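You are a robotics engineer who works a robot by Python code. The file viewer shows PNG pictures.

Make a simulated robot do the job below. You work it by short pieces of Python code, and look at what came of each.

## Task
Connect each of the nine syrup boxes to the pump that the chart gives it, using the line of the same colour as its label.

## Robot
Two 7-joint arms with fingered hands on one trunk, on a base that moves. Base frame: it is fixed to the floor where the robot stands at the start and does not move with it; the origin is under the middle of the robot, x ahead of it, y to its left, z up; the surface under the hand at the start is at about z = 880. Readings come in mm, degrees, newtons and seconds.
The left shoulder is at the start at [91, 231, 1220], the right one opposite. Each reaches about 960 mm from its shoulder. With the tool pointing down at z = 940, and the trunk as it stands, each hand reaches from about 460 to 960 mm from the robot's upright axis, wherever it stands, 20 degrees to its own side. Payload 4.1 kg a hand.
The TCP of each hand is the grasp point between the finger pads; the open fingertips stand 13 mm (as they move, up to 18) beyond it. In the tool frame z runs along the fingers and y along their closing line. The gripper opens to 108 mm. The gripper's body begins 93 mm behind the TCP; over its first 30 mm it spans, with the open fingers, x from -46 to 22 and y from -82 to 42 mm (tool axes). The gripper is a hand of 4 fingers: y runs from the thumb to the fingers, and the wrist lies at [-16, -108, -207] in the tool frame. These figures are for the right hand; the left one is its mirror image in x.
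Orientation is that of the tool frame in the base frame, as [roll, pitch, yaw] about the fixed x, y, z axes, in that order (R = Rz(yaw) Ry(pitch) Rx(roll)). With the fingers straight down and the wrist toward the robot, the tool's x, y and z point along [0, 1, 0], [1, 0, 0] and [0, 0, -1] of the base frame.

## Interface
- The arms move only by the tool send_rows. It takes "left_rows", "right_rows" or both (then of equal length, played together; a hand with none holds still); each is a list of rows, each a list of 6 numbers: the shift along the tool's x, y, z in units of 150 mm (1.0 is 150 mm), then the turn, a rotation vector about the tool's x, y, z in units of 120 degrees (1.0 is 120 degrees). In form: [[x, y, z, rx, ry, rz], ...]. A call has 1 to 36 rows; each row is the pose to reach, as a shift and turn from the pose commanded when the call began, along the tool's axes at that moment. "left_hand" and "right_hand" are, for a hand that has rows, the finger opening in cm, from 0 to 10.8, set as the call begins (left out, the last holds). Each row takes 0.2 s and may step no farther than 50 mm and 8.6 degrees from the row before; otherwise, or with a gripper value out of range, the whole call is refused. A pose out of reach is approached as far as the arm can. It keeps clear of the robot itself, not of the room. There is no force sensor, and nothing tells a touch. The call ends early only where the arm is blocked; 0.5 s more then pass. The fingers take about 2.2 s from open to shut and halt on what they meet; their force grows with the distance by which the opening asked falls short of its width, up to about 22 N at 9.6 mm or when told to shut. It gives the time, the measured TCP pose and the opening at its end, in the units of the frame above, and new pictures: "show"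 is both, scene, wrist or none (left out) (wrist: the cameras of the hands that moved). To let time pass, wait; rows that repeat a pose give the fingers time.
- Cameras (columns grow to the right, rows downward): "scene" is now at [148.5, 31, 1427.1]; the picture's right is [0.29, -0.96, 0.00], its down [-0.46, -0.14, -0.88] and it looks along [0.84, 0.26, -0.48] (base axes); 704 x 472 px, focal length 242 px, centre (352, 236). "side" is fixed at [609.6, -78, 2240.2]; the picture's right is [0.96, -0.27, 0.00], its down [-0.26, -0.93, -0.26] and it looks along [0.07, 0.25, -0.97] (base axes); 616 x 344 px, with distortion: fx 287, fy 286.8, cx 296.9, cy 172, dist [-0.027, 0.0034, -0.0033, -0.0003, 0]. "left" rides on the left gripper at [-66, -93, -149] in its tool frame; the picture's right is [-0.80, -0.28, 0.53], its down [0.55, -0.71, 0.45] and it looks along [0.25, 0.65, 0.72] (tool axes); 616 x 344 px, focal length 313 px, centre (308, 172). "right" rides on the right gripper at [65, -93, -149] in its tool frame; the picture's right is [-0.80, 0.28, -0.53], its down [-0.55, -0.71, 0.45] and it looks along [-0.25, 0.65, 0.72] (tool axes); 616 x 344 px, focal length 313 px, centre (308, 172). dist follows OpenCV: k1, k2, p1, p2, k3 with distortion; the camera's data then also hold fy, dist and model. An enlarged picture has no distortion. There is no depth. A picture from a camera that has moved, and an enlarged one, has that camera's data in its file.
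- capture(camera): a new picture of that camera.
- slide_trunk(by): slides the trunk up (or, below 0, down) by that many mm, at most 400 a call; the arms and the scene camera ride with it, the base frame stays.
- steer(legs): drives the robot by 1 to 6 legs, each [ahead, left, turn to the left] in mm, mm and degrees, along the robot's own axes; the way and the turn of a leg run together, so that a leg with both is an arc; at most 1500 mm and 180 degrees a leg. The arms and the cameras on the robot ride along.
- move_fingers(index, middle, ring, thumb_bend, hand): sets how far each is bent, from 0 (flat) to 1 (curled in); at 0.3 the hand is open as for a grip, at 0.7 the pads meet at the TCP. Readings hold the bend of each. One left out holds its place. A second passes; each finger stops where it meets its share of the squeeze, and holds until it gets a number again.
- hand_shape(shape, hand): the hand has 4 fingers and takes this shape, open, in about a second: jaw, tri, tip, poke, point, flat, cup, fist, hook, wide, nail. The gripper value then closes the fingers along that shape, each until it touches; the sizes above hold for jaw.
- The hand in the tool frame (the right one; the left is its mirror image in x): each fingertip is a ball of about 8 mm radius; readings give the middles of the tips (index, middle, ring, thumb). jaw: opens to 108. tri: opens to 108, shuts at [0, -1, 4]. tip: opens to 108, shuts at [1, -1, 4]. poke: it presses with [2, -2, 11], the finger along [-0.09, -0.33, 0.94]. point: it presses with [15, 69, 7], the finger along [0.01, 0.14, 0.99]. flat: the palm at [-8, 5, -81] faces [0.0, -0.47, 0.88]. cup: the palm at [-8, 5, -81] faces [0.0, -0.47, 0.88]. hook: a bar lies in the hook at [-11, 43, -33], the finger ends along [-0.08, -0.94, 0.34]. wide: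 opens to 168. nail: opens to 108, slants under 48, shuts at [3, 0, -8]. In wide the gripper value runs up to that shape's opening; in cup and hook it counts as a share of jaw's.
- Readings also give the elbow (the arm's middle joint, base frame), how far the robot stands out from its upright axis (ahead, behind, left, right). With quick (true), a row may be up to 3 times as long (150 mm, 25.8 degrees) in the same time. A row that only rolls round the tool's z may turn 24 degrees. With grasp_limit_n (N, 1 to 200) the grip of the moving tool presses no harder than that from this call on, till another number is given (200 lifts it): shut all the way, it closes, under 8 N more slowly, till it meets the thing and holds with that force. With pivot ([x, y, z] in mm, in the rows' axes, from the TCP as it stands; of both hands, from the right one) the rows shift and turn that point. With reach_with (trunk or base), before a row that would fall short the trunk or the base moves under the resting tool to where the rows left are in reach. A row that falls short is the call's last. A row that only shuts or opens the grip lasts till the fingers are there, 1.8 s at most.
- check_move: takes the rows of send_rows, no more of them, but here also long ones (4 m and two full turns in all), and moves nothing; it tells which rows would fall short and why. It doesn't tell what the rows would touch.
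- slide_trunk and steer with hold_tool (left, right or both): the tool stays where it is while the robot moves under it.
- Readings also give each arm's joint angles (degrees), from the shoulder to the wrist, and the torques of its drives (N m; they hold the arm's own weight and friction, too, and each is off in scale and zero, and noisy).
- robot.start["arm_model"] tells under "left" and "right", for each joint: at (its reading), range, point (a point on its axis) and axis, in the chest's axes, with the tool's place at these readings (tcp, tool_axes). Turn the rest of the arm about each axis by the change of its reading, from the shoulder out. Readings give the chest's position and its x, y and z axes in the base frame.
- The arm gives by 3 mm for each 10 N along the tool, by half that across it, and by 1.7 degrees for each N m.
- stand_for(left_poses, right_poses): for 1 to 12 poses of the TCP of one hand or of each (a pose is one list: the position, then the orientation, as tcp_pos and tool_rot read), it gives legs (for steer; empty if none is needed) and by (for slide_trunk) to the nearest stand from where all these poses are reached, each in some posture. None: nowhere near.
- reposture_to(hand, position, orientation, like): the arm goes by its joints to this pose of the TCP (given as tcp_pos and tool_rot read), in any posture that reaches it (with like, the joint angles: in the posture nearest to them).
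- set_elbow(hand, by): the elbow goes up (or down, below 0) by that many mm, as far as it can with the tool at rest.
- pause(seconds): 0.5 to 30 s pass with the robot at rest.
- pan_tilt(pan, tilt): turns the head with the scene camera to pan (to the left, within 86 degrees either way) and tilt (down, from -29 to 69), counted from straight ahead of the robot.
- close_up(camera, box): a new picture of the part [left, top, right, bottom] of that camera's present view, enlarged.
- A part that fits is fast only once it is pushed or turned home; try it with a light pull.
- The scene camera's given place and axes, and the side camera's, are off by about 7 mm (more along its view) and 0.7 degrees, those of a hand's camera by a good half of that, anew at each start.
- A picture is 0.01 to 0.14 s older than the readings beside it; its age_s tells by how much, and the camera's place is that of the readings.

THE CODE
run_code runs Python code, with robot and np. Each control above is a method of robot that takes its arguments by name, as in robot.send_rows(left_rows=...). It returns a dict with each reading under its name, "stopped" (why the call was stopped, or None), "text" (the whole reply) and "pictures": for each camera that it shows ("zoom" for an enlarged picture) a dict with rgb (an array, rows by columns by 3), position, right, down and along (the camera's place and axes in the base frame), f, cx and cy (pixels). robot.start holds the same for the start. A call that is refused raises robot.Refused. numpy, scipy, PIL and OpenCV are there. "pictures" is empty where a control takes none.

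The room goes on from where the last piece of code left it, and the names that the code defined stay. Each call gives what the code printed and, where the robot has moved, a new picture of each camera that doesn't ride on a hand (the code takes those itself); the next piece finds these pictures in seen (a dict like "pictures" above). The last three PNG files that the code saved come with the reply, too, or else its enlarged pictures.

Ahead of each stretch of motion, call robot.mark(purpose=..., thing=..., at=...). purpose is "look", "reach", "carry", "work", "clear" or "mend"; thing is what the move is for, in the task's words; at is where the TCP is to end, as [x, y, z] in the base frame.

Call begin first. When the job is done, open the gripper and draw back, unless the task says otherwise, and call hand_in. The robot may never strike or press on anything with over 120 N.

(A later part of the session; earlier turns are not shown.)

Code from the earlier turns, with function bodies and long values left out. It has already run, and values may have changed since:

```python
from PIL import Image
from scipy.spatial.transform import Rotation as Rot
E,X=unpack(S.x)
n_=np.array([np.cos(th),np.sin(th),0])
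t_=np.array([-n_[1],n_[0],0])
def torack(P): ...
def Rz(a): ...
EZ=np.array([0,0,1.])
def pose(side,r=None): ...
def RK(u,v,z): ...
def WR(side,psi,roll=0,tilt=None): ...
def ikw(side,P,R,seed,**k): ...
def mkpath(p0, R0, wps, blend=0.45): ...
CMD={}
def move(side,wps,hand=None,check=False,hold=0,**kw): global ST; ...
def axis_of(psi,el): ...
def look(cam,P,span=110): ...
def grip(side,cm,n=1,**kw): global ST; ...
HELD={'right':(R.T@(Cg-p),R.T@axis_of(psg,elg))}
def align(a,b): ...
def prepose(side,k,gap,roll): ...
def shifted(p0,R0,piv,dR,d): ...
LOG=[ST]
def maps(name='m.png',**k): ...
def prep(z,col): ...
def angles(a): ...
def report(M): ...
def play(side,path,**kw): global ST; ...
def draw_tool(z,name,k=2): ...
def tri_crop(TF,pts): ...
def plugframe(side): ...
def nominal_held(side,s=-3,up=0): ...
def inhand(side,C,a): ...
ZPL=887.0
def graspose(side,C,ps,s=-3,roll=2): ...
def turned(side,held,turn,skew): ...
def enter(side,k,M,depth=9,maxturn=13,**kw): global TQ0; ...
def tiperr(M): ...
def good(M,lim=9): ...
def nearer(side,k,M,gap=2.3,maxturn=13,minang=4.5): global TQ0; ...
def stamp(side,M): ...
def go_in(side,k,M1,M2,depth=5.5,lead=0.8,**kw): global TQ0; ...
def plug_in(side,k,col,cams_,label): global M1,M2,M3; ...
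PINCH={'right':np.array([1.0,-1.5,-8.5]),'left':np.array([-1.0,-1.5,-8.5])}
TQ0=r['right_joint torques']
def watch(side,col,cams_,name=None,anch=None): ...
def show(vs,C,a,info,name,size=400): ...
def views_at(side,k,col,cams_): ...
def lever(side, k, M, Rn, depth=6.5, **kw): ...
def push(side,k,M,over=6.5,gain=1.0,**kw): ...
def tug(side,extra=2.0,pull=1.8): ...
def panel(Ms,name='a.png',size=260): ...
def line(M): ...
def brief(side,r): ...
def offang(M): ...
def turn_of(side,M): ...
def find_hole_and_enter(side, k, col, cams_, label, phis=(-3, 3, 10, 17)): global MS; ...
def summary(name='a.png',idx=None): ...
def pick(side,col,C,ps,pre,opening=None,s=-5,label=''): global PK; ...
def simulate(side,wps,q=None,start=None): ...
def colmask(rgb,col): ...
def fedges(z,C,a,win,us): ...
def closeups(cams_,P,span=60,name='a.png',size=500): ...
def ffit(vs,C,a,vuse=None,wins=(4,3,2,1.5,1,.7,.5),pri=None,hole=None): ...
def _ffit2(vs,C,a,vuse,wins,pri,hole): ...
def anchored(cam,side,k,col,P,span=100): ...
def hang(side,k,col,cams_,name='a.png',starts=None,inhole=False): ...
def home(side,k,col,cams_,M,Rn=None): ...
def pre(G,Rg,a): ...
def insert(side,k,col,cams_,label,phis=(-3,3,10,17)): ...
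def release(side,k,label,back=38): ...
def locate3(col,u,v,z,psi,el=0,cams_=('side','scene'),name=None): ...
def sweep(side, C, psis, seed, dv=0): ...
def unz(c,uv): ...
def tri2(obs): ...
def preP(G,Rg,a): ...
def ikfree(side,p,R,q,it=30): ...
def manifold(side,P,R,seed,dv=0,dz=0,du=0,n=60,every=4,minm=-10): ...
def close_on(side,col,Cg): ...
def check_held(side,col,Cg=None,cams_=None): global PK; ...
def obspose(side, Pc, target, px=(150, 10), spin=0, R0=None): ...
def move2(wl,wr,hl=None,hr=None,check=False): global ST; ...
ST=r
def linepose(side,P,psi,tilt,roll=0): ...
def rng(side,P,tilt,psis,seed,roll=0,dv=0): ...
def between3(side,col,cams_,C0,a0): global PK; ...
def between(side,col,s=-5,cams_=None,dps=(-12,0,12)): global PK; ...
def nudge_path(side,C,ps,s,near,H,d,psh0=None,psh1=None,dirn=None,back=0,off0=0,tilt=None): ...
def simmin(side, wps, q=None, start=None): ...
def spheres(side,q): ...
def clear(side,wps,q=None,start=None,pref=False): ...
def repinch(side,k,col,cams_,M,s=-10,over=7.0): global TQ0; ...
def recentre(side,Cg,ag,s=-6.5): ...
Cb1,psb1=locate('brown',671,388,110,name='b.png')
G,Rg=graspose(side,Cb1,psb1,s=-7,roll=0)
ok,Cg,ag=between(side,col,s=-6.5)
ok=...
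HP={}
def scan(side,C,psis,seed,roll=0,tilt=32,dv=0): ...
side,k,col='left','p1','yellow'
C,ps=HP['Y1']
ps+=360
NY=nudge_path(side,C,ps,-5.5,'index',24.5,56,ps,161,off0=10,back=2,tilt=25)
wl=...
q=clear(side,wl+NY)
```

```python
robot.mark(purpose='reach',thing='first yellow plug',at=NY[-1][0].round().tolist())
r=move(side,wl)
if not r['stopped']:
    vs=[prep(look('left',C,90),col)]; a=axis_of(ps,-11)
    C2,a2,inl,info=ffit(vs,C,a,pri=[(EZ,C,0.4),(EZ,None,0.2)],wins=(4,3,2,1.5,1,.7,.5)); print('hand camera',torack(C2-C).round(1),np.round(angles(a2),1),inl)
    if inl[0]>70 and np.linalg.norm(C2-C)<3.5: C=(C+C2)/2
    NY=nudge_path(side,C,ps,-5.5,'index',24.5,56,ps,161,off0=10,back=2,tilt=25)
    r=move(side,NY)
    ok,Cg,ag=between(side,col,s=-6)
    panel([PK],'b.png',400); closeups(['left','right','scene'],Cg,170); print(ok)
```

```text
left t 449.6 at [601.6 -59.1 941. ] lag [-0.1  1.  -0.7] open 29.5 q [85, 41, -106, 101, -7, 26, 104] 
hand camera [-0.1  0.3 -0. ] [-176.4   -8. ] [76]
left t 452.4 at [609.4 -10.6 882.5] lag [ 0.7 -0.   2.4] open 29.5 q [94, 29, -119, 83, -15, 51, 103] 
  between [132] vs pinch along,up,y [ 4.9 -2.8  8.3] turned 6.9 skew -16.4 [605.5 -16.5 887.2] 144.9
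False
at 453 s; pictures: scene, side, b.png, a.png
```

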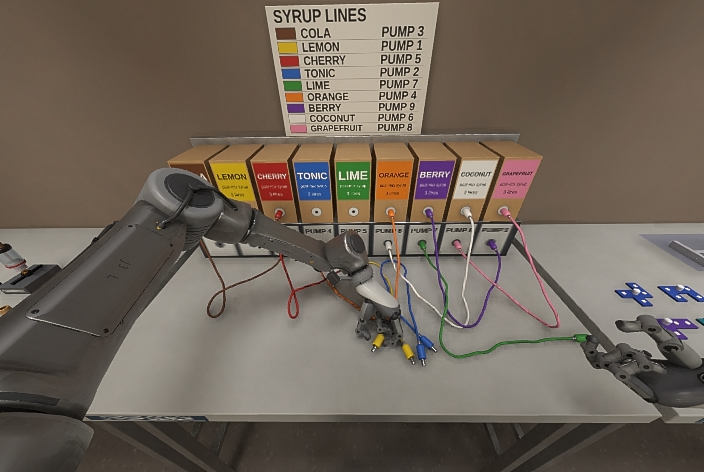

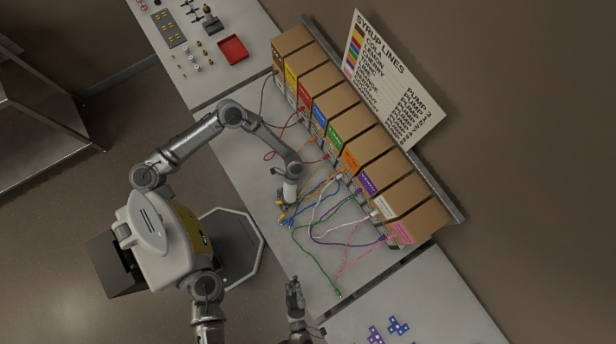

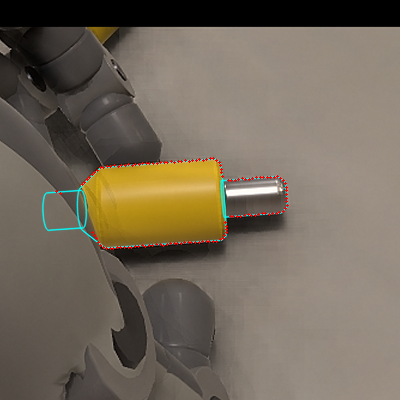

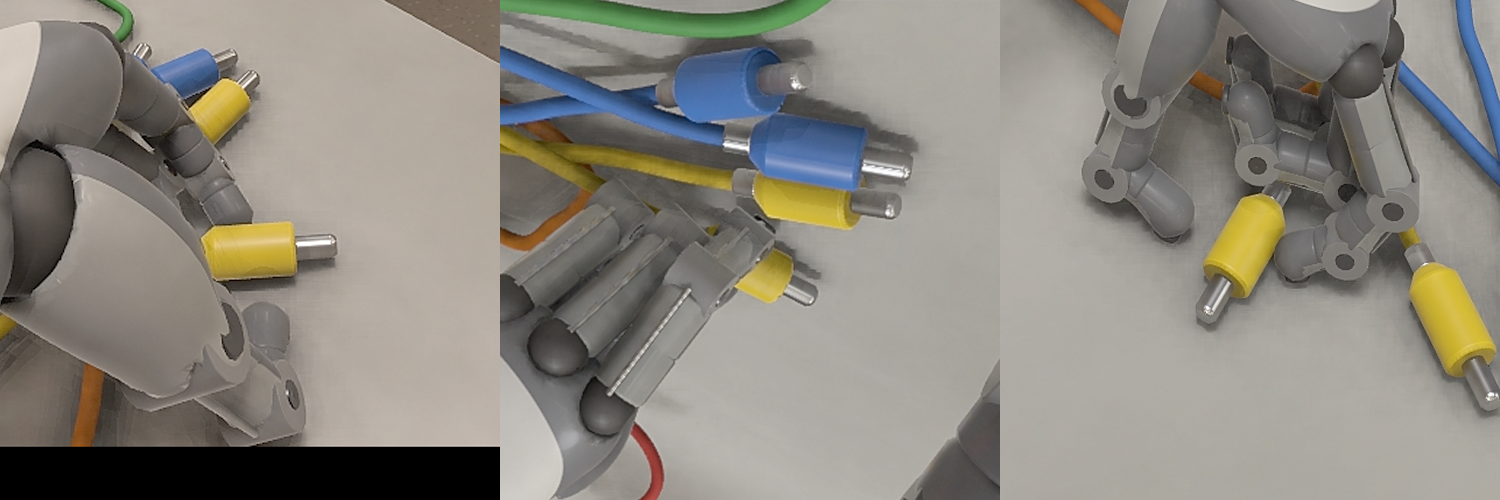

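```python
def recentre(side,Cg,ag,s=-6.5,fy=0.6,fl=0.8):
    p0,R0=CMD[side]; p,R=pose(side); A,U=plugframe(side); a0=R@A; a0[2]=0; a0/=np.linalg.norm(a0)
    d=Cg+ag*s-(p+R@PINCH[side]); d[2]=0; al=d@a0; lat=d-a0*al; lat-=R[:,1]*2.0
    ps=angles(ag)[0]-angles(a0)[0]; ps=(ps+180)%360-180; Rn=Rz(ps*fy)@R0; Rm=Rz(ps*fy*0.5)@R0
    Pn=p0+R0@PINCH[side]+a0*al+lat*fl-Rn@PINCH[side]
    return move(side,[((p0+Pn)/2+EZ*3,Rm,9),(Pn,Rn,9)])
recentre(side,Cg,ag,s=-7,fy=0.85,fl=0.4); ok=close_on(side,col,Cg); panel([PK],'b.png',400)
Pi,Ri=prepose(side,k,8,50)
wc=[(RK(595,5,950),WR(side,140,5,27),28),(RK(540,260,1110),WR(side,105,35),48),(RK(560,560,1070),WR(side,75,50),48),(RK(750,545,985),WR(side,18,52),45),(Pi-n_*42,Ri,35),(Pi,Ri,20)]
clear(side,wc+[(Pi+n_*24,Ri,14)]); r=move(side,wc+[(Pi+n_*28,Ri,14)],check=True)
```

```text
left t 453.8 at [612.2 -13.1 880.6] lag [2.5 0.6 0.5] open 29.1 q [94, 24, -119, 76, -17, 63, 95] 
left t 455.3 at [610.  -13.2 880.3] lag [0.3 0.5 0.2] open 12.7 q [94, 24, -119, 76, -17, 62, 95] 
   tips [-2.8, 14.5, -8.2] [-0.8, -14.4, -8.8]
  held [86] vs pinch along,up,y [ 4.5 -0.8  4.1] turned 6.2 skew -8.9
margin -18 q [91, 67, -131, 61, -33, 39, -79] | rack clearance,row,part (-3, 30, 7) | table (50, 0, 9)
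31 every row is in reach
left fingertips at the last pose, as now bent (base frame): [[726.0, 743.0, 929.0], [688.0, 747.0, 970.0], [671.0, 736.0, 972.0], [732.0, 726.0, 950.0]]
at 456 s; pictures: scene, side, b.png
```

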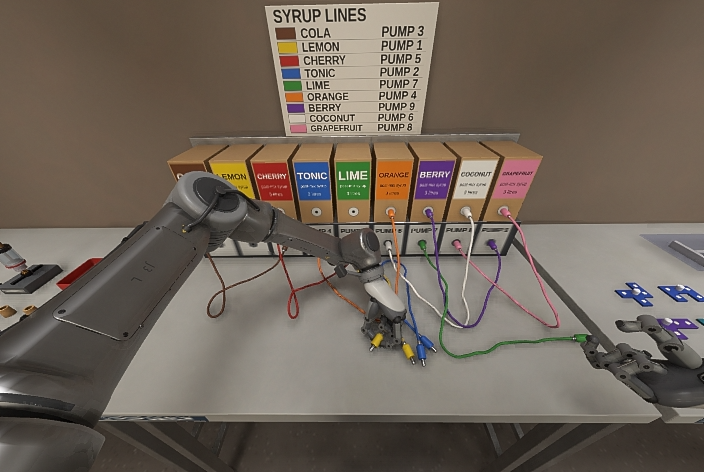

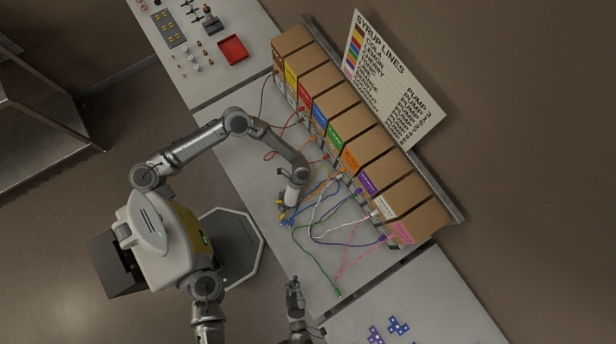

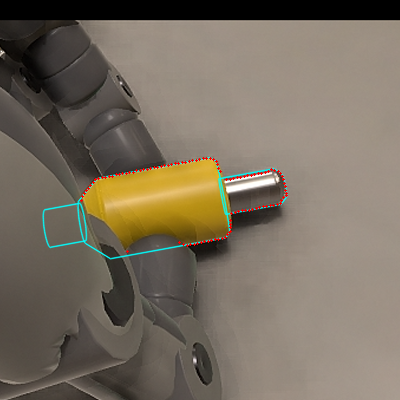

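```python
def nearer(side,k,M,gap=2.3,maxturn=13,minang=4.5,maxskew=5):
    global TQ0
    TQ0=ST[side+'_joint torques']
    p0,R0=CMD[side]; C,a=M['C'],M['a']; tip=C+a*29; R=pose(side)[1]
    A,U=plugframe(side); at=R.T@a; tn=np.degrees(np.arctan2(at@U,at@A)); sk=np.degrees(np.arcsin(at[1]))
    a=R@turned(side,nominal_held(side),min(tn,maxturn),max(sk,-maxskew))[1]
    V=Rot.from_matrix(align(a,n_)).as_rotvec(); ang=np.degrees(np.linalg.norm(V))
    if ang<minang: V*=0; ang=0
    d=X[k]-n_*gap-tip; n1=max(1,int(np.ceil(ang/8)),int(np.ceil(np.linalg.norm(d)/9)))
    return play(side,[shifted(p0,R0,tip,Rot.from_rotvec(V*f).as_matrix(),d*f) for f in np.linspace(0,1,n1+1)[1:]])
def prepose2(side,k,gap,roll,s,skew,turn,exp_turn,exp_skew=None):
    # hand leans for (turn, skew) only; the tip is aimed for the in-hand pose that is expected on arrival
    c,a_=turned(side,nominal_held(side,s,-1.0),turn,skew); R=WR(side,0,roll); R=align(R@a_,n_)@R
    c2,a2=turned(side,nominal_held(side,s,-0.3),exp_turn,skew if exp_skew is None else exp_skew); c2=c2+np.array([0,3.2,0]); HELD[side]=(c2,a2)
    return X[k]-n_*gap-R@(c2+a2*29),R
Pi,Ri=prepose2(side,k,8,50,-4.5,-4,0,12,-6)
wc=wc[:4]+[(Pi-n_*42,Ri,35),(Pi,Ri,20)]
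clear(side,wc+[(Pi+n_*22,Ri,14)],pref=True); r=move(side,wc+[(Pi+n_*28,Ri,14)],check=True)
if 'every row is in reach' in r['text']:
    robot.mark(purpose='carry',thing='yellow plug to pump 1',at=Pi.round().tolist())
    r=move(side,wc)
    M=insert(side,k,col,['left','right','side','scene'],'yellow plug into pump 1',phis=(-12,-5,0,6,13))
```

```text
margin 11 q [64, 69, -73, 58, -76, 54, -67] | rack clearance,row,part (4, 30, 7) | table (45, 27, 9)
31 every row is in reach
left fingertips at the last pose, as now bent (base frame): [[729.0, 738.0, 924.0], [688.0, 744.0, 965.0], [670.0, 734.0, 965.0], [734.0, 720.0, 945.0]]
left t 462.4 at [886.1 479.7 927.9] lag [ 0.3 -0.2 -0.8] open 13.1 q [83, 74, -112, 67, -53, 39, -71] 
left t 463.5 at [892.5 479.5 930.1] lag [ 0.   1.3 -0.7] open 13.2 q [83, 73, -111, 66, -52, 40, -71] 
   tips [[-3.2, 12.3, -8.2], [-0.5, -14.7, -9.3]] force [-0.1 -0.2  0.1]
left t 465.4 at [898.5 479.4 929.6] lag [ 0.   1.4 -0.4] open 13.7 q [82, 72, -111, 64, -52, 40, -72] 
   tips [[-1.9, 12.1, -7.4], [-0.5, -14.7, -9.3]] force [ 1.5  0.2 -1.1]
left t 467.0 at [902.9 482.9 931.9] lag [ 0.6  0.9 -1.4] open 12.7 q [82, 72, -110, 63, -51, 41, -73] 
   tips [[-3.9, 12.5, -8.1], [-0.9, -13.7, -9.7]] force [0.4 1.9 0.3]
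left t 469.0 at [912.1 481.3 934.1] lag [-4.3  0.5 -0.6] open 12.8 q [82, 70, -110, 60, -50, 42, -74] 
   tips [[-1.9, 13.0, -7.9], [-1.2, -14.4, -10.3]] force [18.9  2.9 -0.1]
left t 470.8 at [909.6 482.  933.6] lag [ 0.3  1.2 -1.1] open 12.8 q [82, 71, -110, 61, -51, 42, -73] 
   tips [[-1.9, 13.0, -7.9], [-1.2, -14.4, -10.3]] force [-1.7  0.3  3.3]
   ['left:p1/70', 'right:p1/66', 'side:p1/43', 'scene:p1/51'] | tip [-9.4  1.7 -2.2] yaw,pitch [5.1 5. ] inl [102, 73, 46, 49] vs pinch along,up,y [2.4 3.6 4.3] turned 7.4 skew -4.4
   ['left:p1/65', 'right:p1/66', 'side:p1/36', 'scene:p2/72'] | tip [-3.   0.3  0.3] yaw,pitch [4.9 6.4] inl [95, 72, 40, 53] vs pinch along,up,y [2.5 2.4 4. ] turned 8.1 skew -5.6
   ['left:p1/60', 'right:p1/63', 'side:p1/42', 'scene:p2/72'] | tip [ 2.3 -0.   0.3] yaw,pitch [6.  7.2] inl [64, 59, 27, 48] vs pinch along,up,y [1.9 2.  3.5] turned 9.3 skew -5.6
   ['left:p1/60', 'right:p1/58', 'side:p1/36', 'scene:p2/72'] | tip [ 7.4 -0.4  1.2] yaw,pitch [-2.5  3.2] inl [63, 60, 22, 38] vs pinch along,up,y [2.2 2.6 3.3] turned 0.5 skew -8.2
   ['left:p1/47', 'right:p1/50', 'side:p1/40', 'scene:p2/70'] | tip [13.9  0.1 -0.3] yaw,pitch [ 0.2 -1.3] inl [55, 63, 23, 46] vs pinch along,up,y [-0.4  2.3  4.9] turned -0.6 skew -2.9
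   ['left:p1/48', 'right:p1/52', 'side:p1/34', 'scene:p2/72'] | tip [13.9  0.1 -0.2] yaw,pitch [ 0.4 -0.7] inl [58, 61, 20, 40] vs pinch along,up,y [2.  1.9 4. ] turned 0.0 skew -3.1
SEATED
at 471 s; pictures: scene, side, a.png
```

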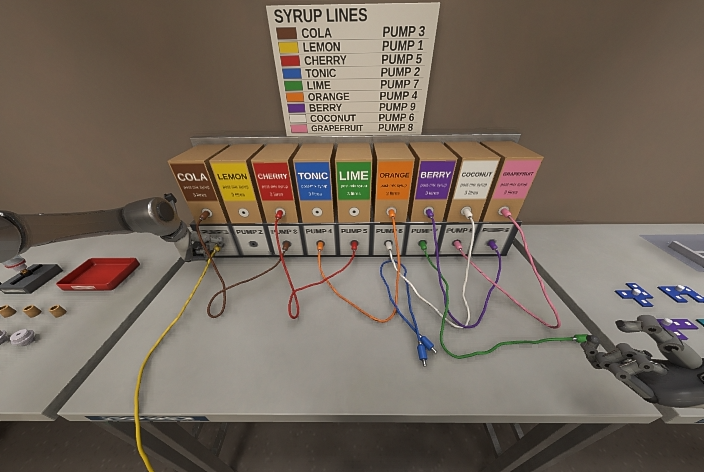

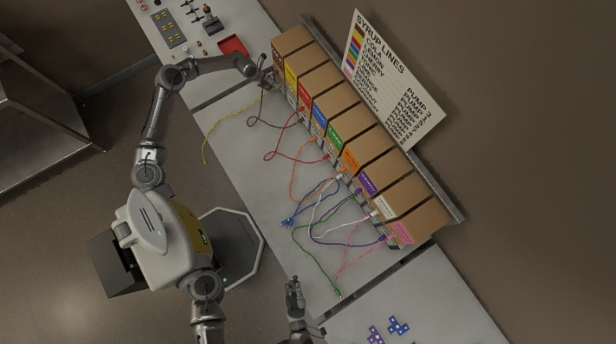

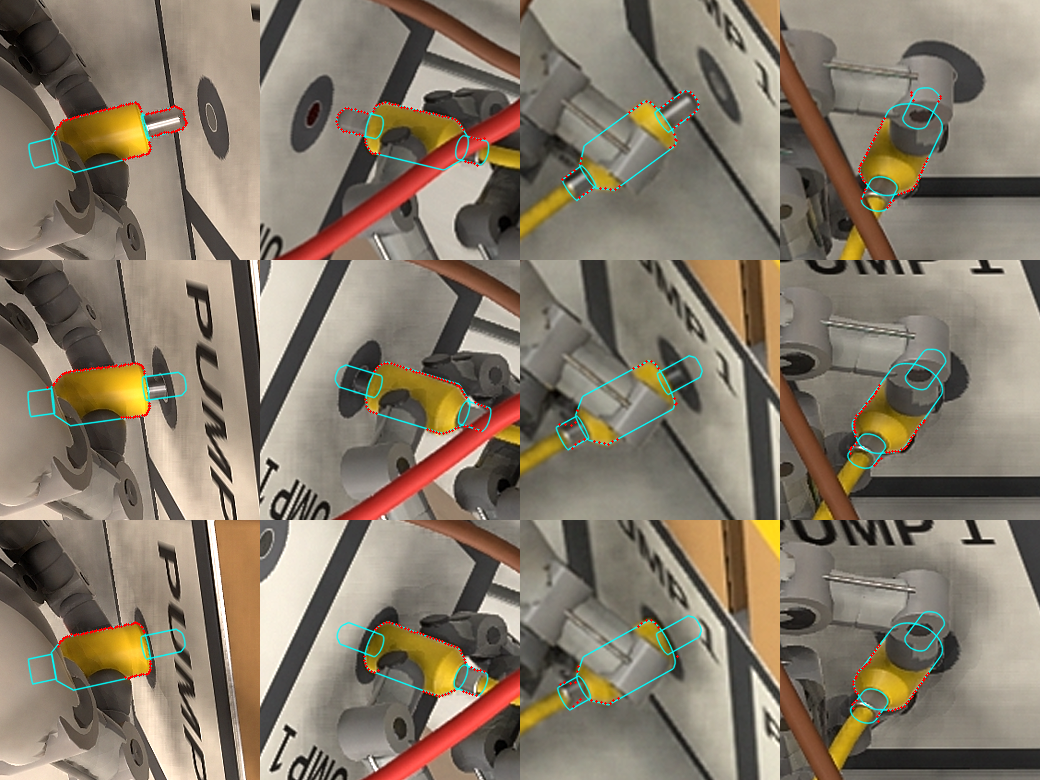

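```python
release('left','p1','yellow plug in pump 1')
maps(u=(300,935))
closeups(['scene','side','right'],RK(670,-85,ZPL),230)
closeups(['side','right'],RK(410,440,730),330,name='b.png')
```

```text
left t 472.9 at [910.4 481.5 936. ] lag [1.1 0.7 1.3] open 28.6 q [82, 71, -110, 61, -51, 42, -73] 
   tips [-0.3, 22.1, -7.0] [-0.6, -23.1, -10.0]
left t 473.8 at [888.2 505.7 958.3] lag [-1.   1.1  1.8] open 28.6 q [83, 76, -109, 64, -52, 44, -74]
at 474 s; pictures: scene, side, m.png, a.png, b.png
```

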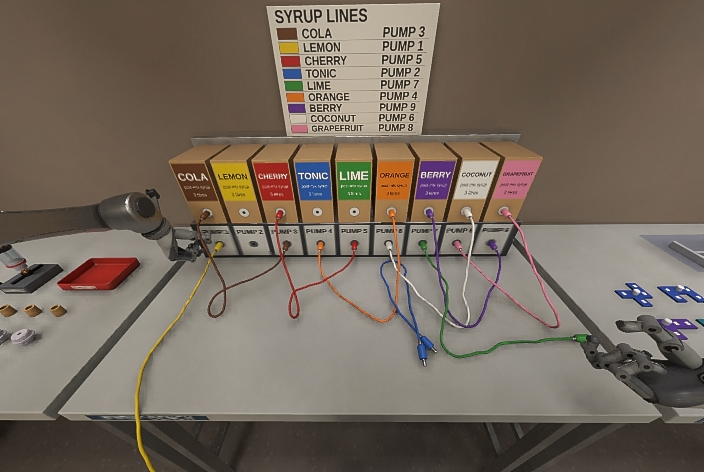

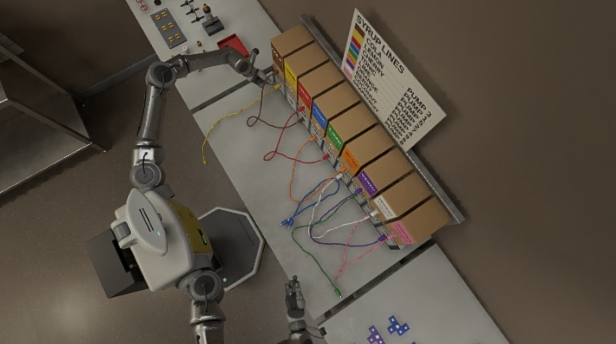

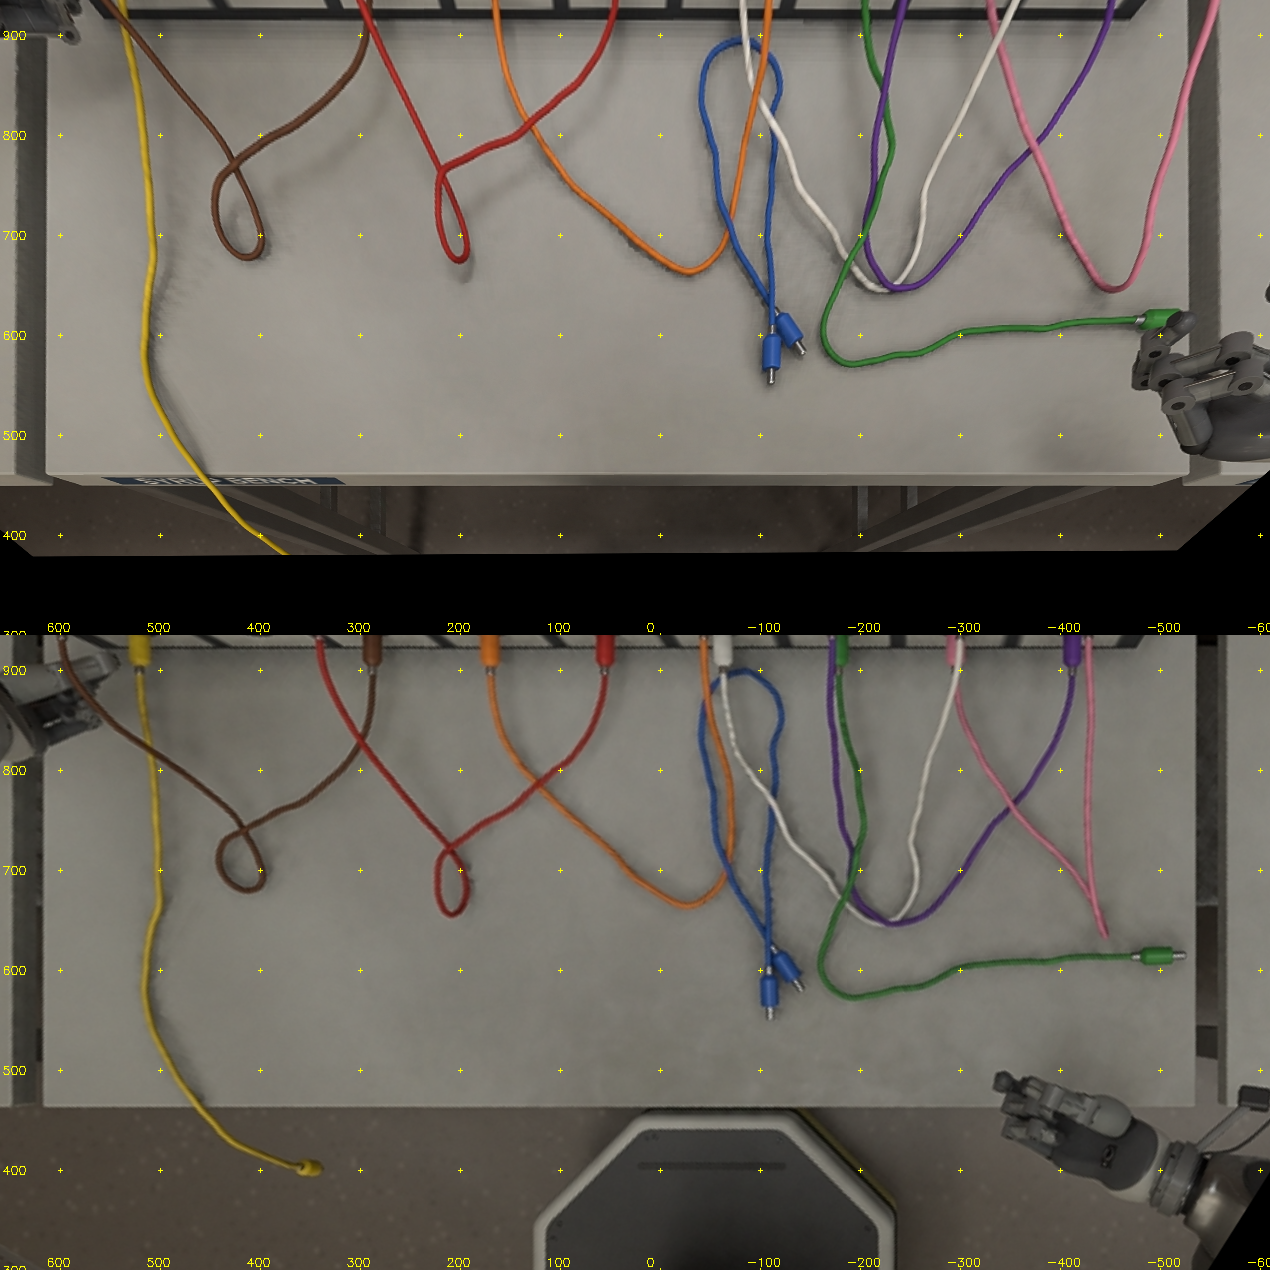

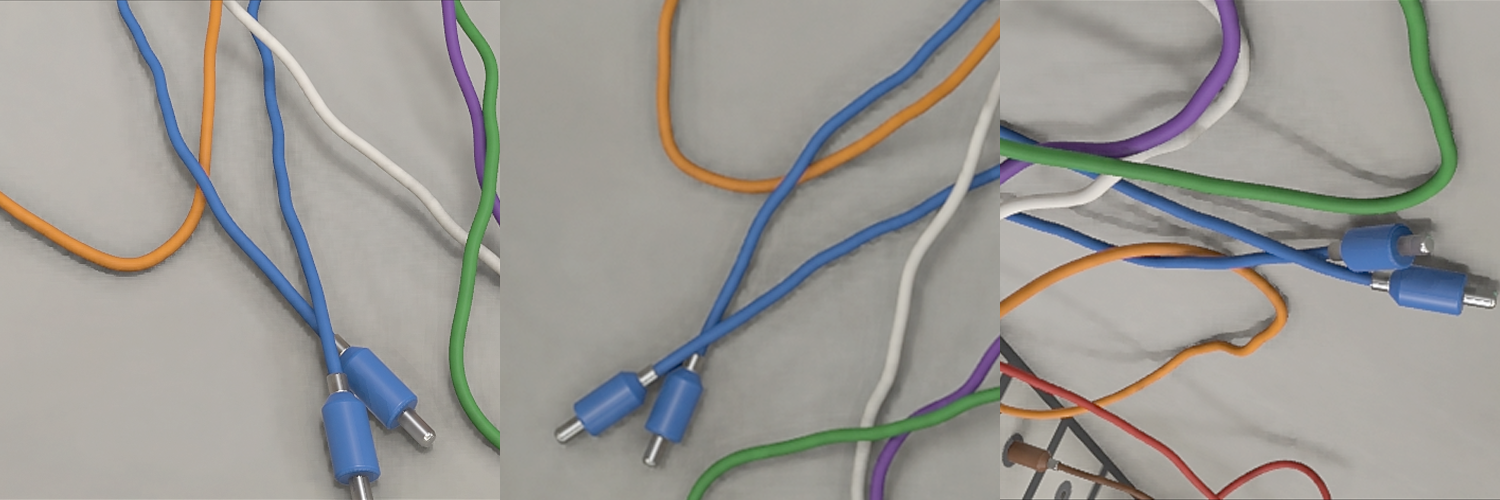

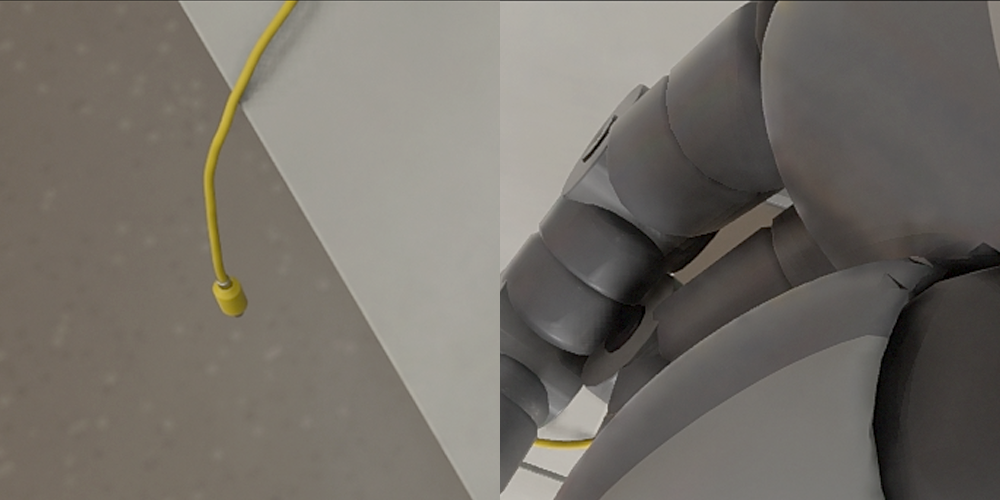

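```python
side,col='left','blue'
CA,aA=locate3(col,579,-109,890,181,-8,name='b.png'); CB,aB=locate3(col,605,-127,887.5,-140,-6)
psA=angles(aA)[0]%360; psB=angles(aB)[0]%360
NA=nudge_path(side,CA,psA,-4.5,'index',23,68,psA,150,off0=9,back=3,tilt=24)
wl=[(RK(780,545,1020),WR(side,15,45),42),(RK(600,300,1070),WR(side,100,15),48),(RK(555,-20,1000),WR(side,165,-10,27),48),(NA[0][0]+EZ*30,NA[0][1],35)]
q=clear(side,wl+NA); print(len(mkpath(*CMD[side],wl)),len(mkpath(*CMD[side],wl+NA)))
r=move(side,[(p,R,s*1.6) for p,R,s in wl+NA],check=True)
scan('left',RK(570,-180,889),range(150,235,12),q,tilt=24); scan('left',RK(605,-127,889),range(150,235,12),q,roll=-14,tilt=26)
```

```text
blue [ 579.3 -109.4  890.5] [-178.5   -9.4] inliers [73, 156]
blue [ 603.4 -126.3  887.7] [-141.6   -6.3] inliers [74, 145]
margin 22 q [95, 21, -118, 75, -16, 59, 98] | rack clearance,row,part (45, 0, 7) | table (38, 38, 9)
28 39
34 every row is in reach
left fingertips at the last pose, as now bent (base frame): [[584.0, 111.0, 887.0], [617.0, 130.0, 923.0], [637.0, 128.0, 924.0], [596.0, 154.0, 889.0]]
left 0 0 174:37(q7 129) 186:30(q7 125) 198:27(q7 108) 210:34(q7 84) 222:30(q7 81) 234:28(q7 87)
left 0 -14 174:46(q7 116) 186:46(q7 118) 198:40(q7 110) 210:35(q7 93) 222:28(q7 82) 234:24(q7 81)
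at 474 s; pictures: scene, side, b.png
```

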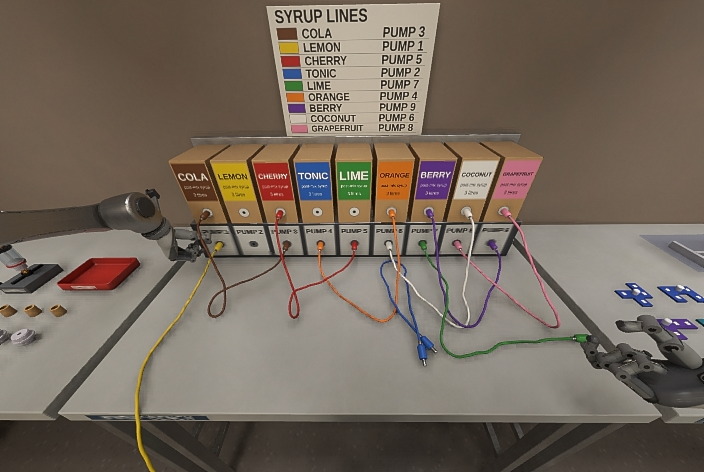

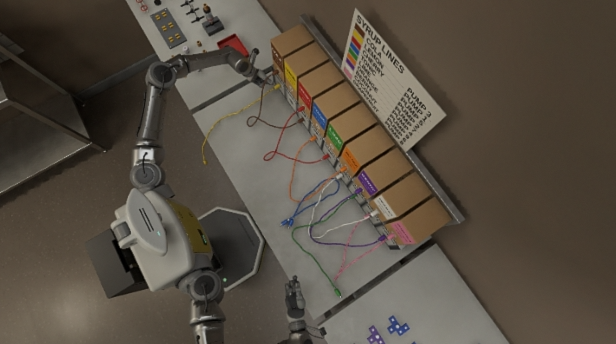

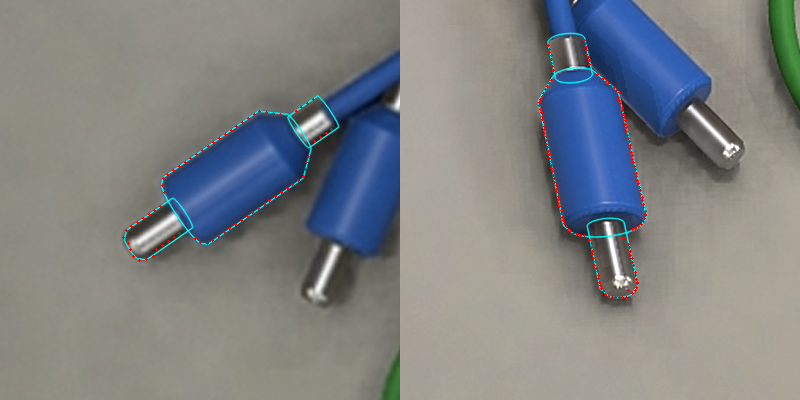

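```python
Rg=WR(side,psA,-6,16); G=CA+aA*5+EZ*1.6-Rg@PINCH[side]
wl=[(RK(780,545,1020),WR(side,15,45),42),(RK(600,300,1070),WR(side,100,15),48),(RK(560,-40,1010),WR(side,165,-4,20),48),(G+EZ*50,Rg,40),(G+EZ*19,Rg,20),(G,Rg,7)]
q=clear(side,wl); r=move(side,wl,check=True)
if 'every row is in reach' in r['text']:
    robot.mark(purpose='reach',thing='upper blue plug, to uncross the two ends',at=G.round().tolist())
    r=move(side,wl)
    Cg,ag,inl=between3(side,col,['left','right','scene'],CA,aA); panel([PK],'b.png',400); closeups(['left','right','scene'],CA,130)
```

```text
margin 22 q [93, 28, -114, 98, -18, 15, 118] | rack clearance,row,part (45, 0, 7) | table (47, 30, 9)
31 every row is in reach
left fingertips at the last pose, as now bent (base frame): [[589.0, 39.0, 893.0], [600.0, 74.0, 929.0], [617.0, 84.0, 933.0], [576.0, 82.0, 890.0]]
left t 480.4 at [ 572.8 -113.6  883.3] lag [-0.3 -1.7  0.2] open 28.6 q [94, 28, -115, 99, -17, 14, 117] 
  between [75, 44, 136] vs pinch along,up,y [-5.9 -5.2 -1. ] turned 5.9 skew -1.8 [ 581.2 -110.4  888. ] [-179.3  -10. ]
at 480 s; pictures: scene, side, b.png, a.png
```

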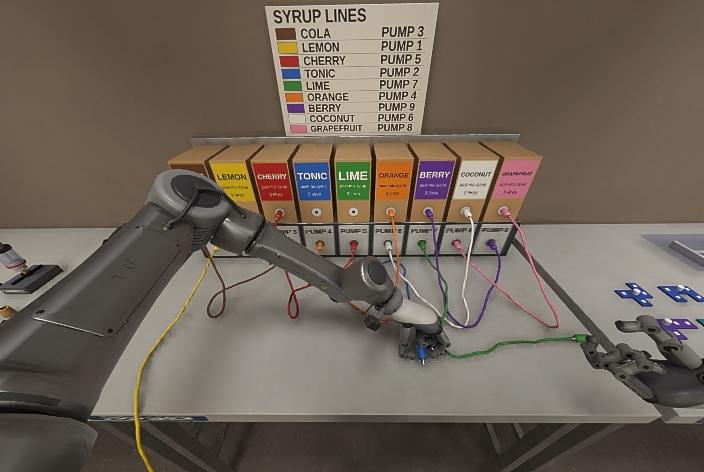

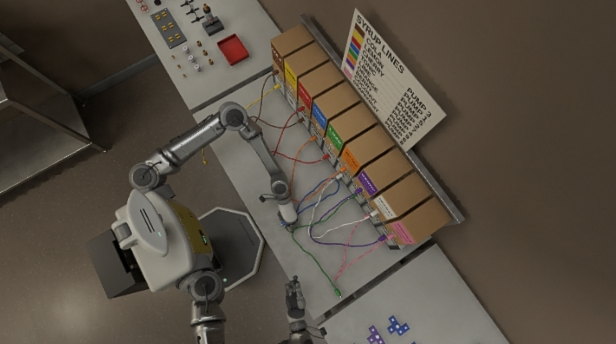

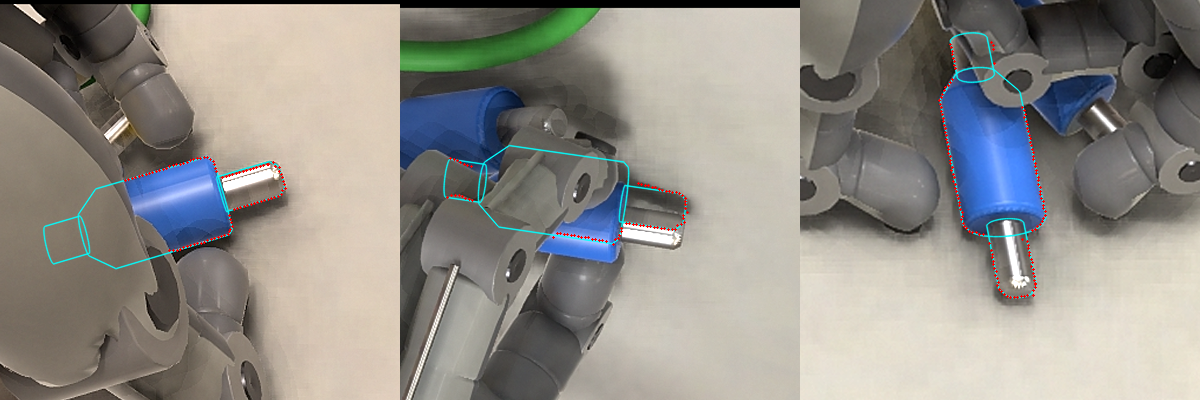

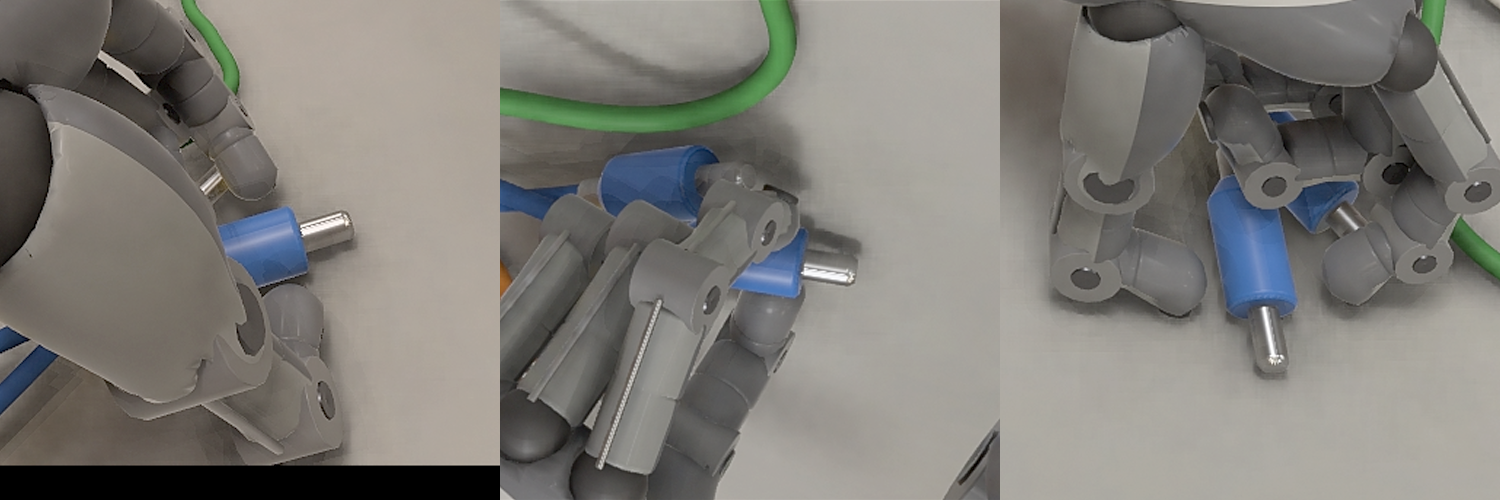

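```python
r=grip(side,0.0,n=4); LOG.append(r)
Rd=WR(side,207,0,18); Gd=RK(578,-203,900)-Rd@PINCH[side]
wd=[(G+EZ*42-t_*10,WR(side,186,-4,16),22),(Gd+EZ*34+t_*12,Rd,28),(Gd,Rd,16)]
r2=move(side,wd,check=True)
if r['left_opening']>9 and 'every row is in reach' in r2['text']:
    robot.mark(purpose='carry',thing='upper blue plug: uncross the two blue ends',at=Gd.round().tolist())
    move(side,wd)
    robot.mark(purpose='clear',thing='upper blue plug',at=(Gd+EZ*50).round().tolist())
    grip(side,2.9); move(side,[(Gd+EZ*50+t_*15,Rd,25)])
    closeups(['left','right','scene'],RK(610,-150,ZPL),220)
```

```text
left t 482.5 at [ 572.9 -113.7  883.2] lag [-0.2 -1.7  0.1] open 12.9 q [94, 28, -115, 99, -17, 14, 117] 
   tips [-2.8, 14.4, -7.8] [-0.9, -13.4, -10.1]
8 every row is in reach
left fingertips at the last pose, as now bent (base frame): [[622.0, -39.0, 900.0], [630.0, -8.0, 949.0], [642.0, 7.0, 950.0], [604.0, -18.0, 902.0]]
left t 484.8 at [ 576.6 -203.9  891.8] lag [-0.6  1.2  0.2] open 12.9 q [107, 14, -122, 99, 0, -6, 139] 
left t 486.5 at [ 576.5 -204.1  891.9] lag [-0.7  1.   0.3] open 29.7 q [107, 14, -122, 99, 0, -6, 139] 
   tips [-1.2, 21.7, -7.4] [0.4, -23.5, -8.8]
left t 488.1 at [ 578.2 -190.2  942.1] lag [ 1.  -0.1  0.5] open 29.7 q [113, 18, -121, 104, 2, -4, 139]
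at 488 s; pictures: scene, side, a.png
```

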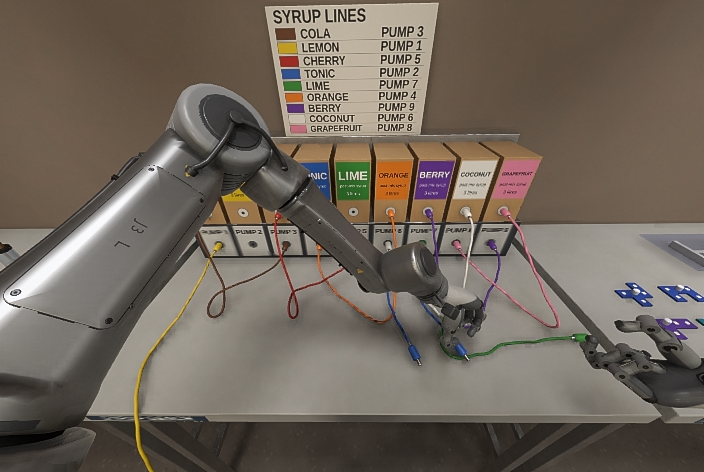

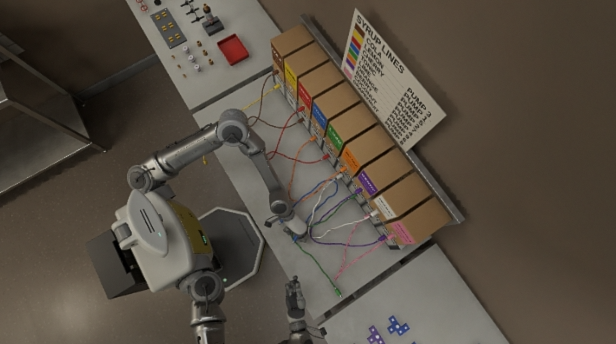

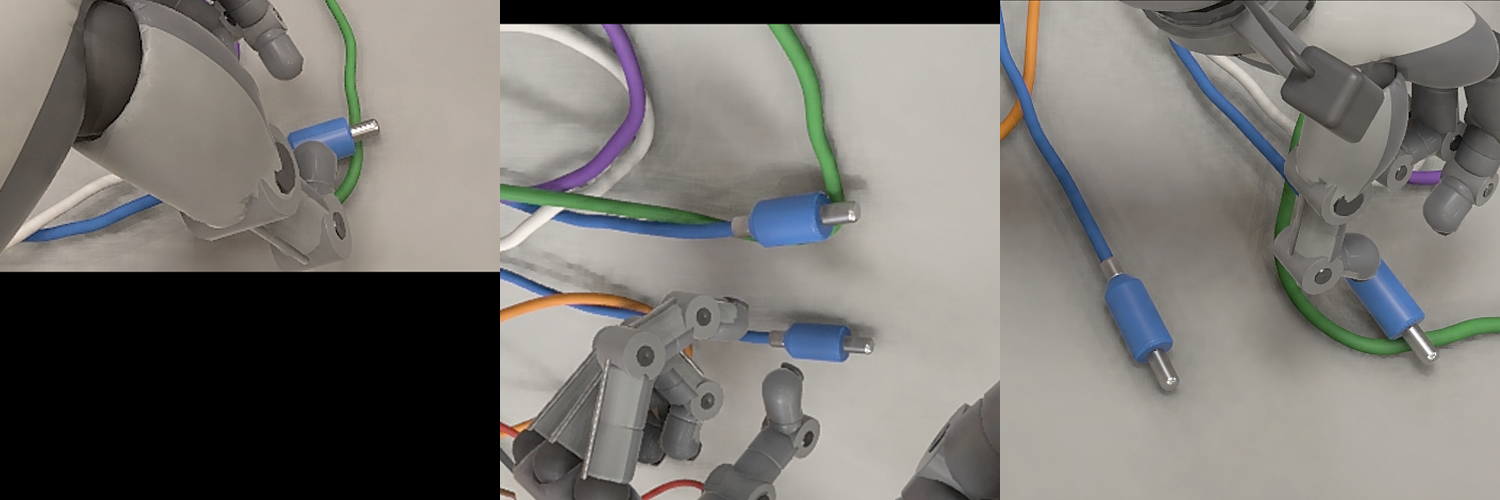

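```python
import inspect
maps()
z=robot.capture(camera='left')['pictures']; print(z.keys())
Image.fromarray(list(z.values())[0]['rgb']).resize((1232,688)).save('a.png')
z=robot.capture(camera='scene')['pictures']
Image.fromarray(list(z.values())[0]['rgb']).resize((1408,944)).save('b.png')
```

```text
dict_keys(['left'])
at 488 s; pictures: m.png, a.png, b.png
```

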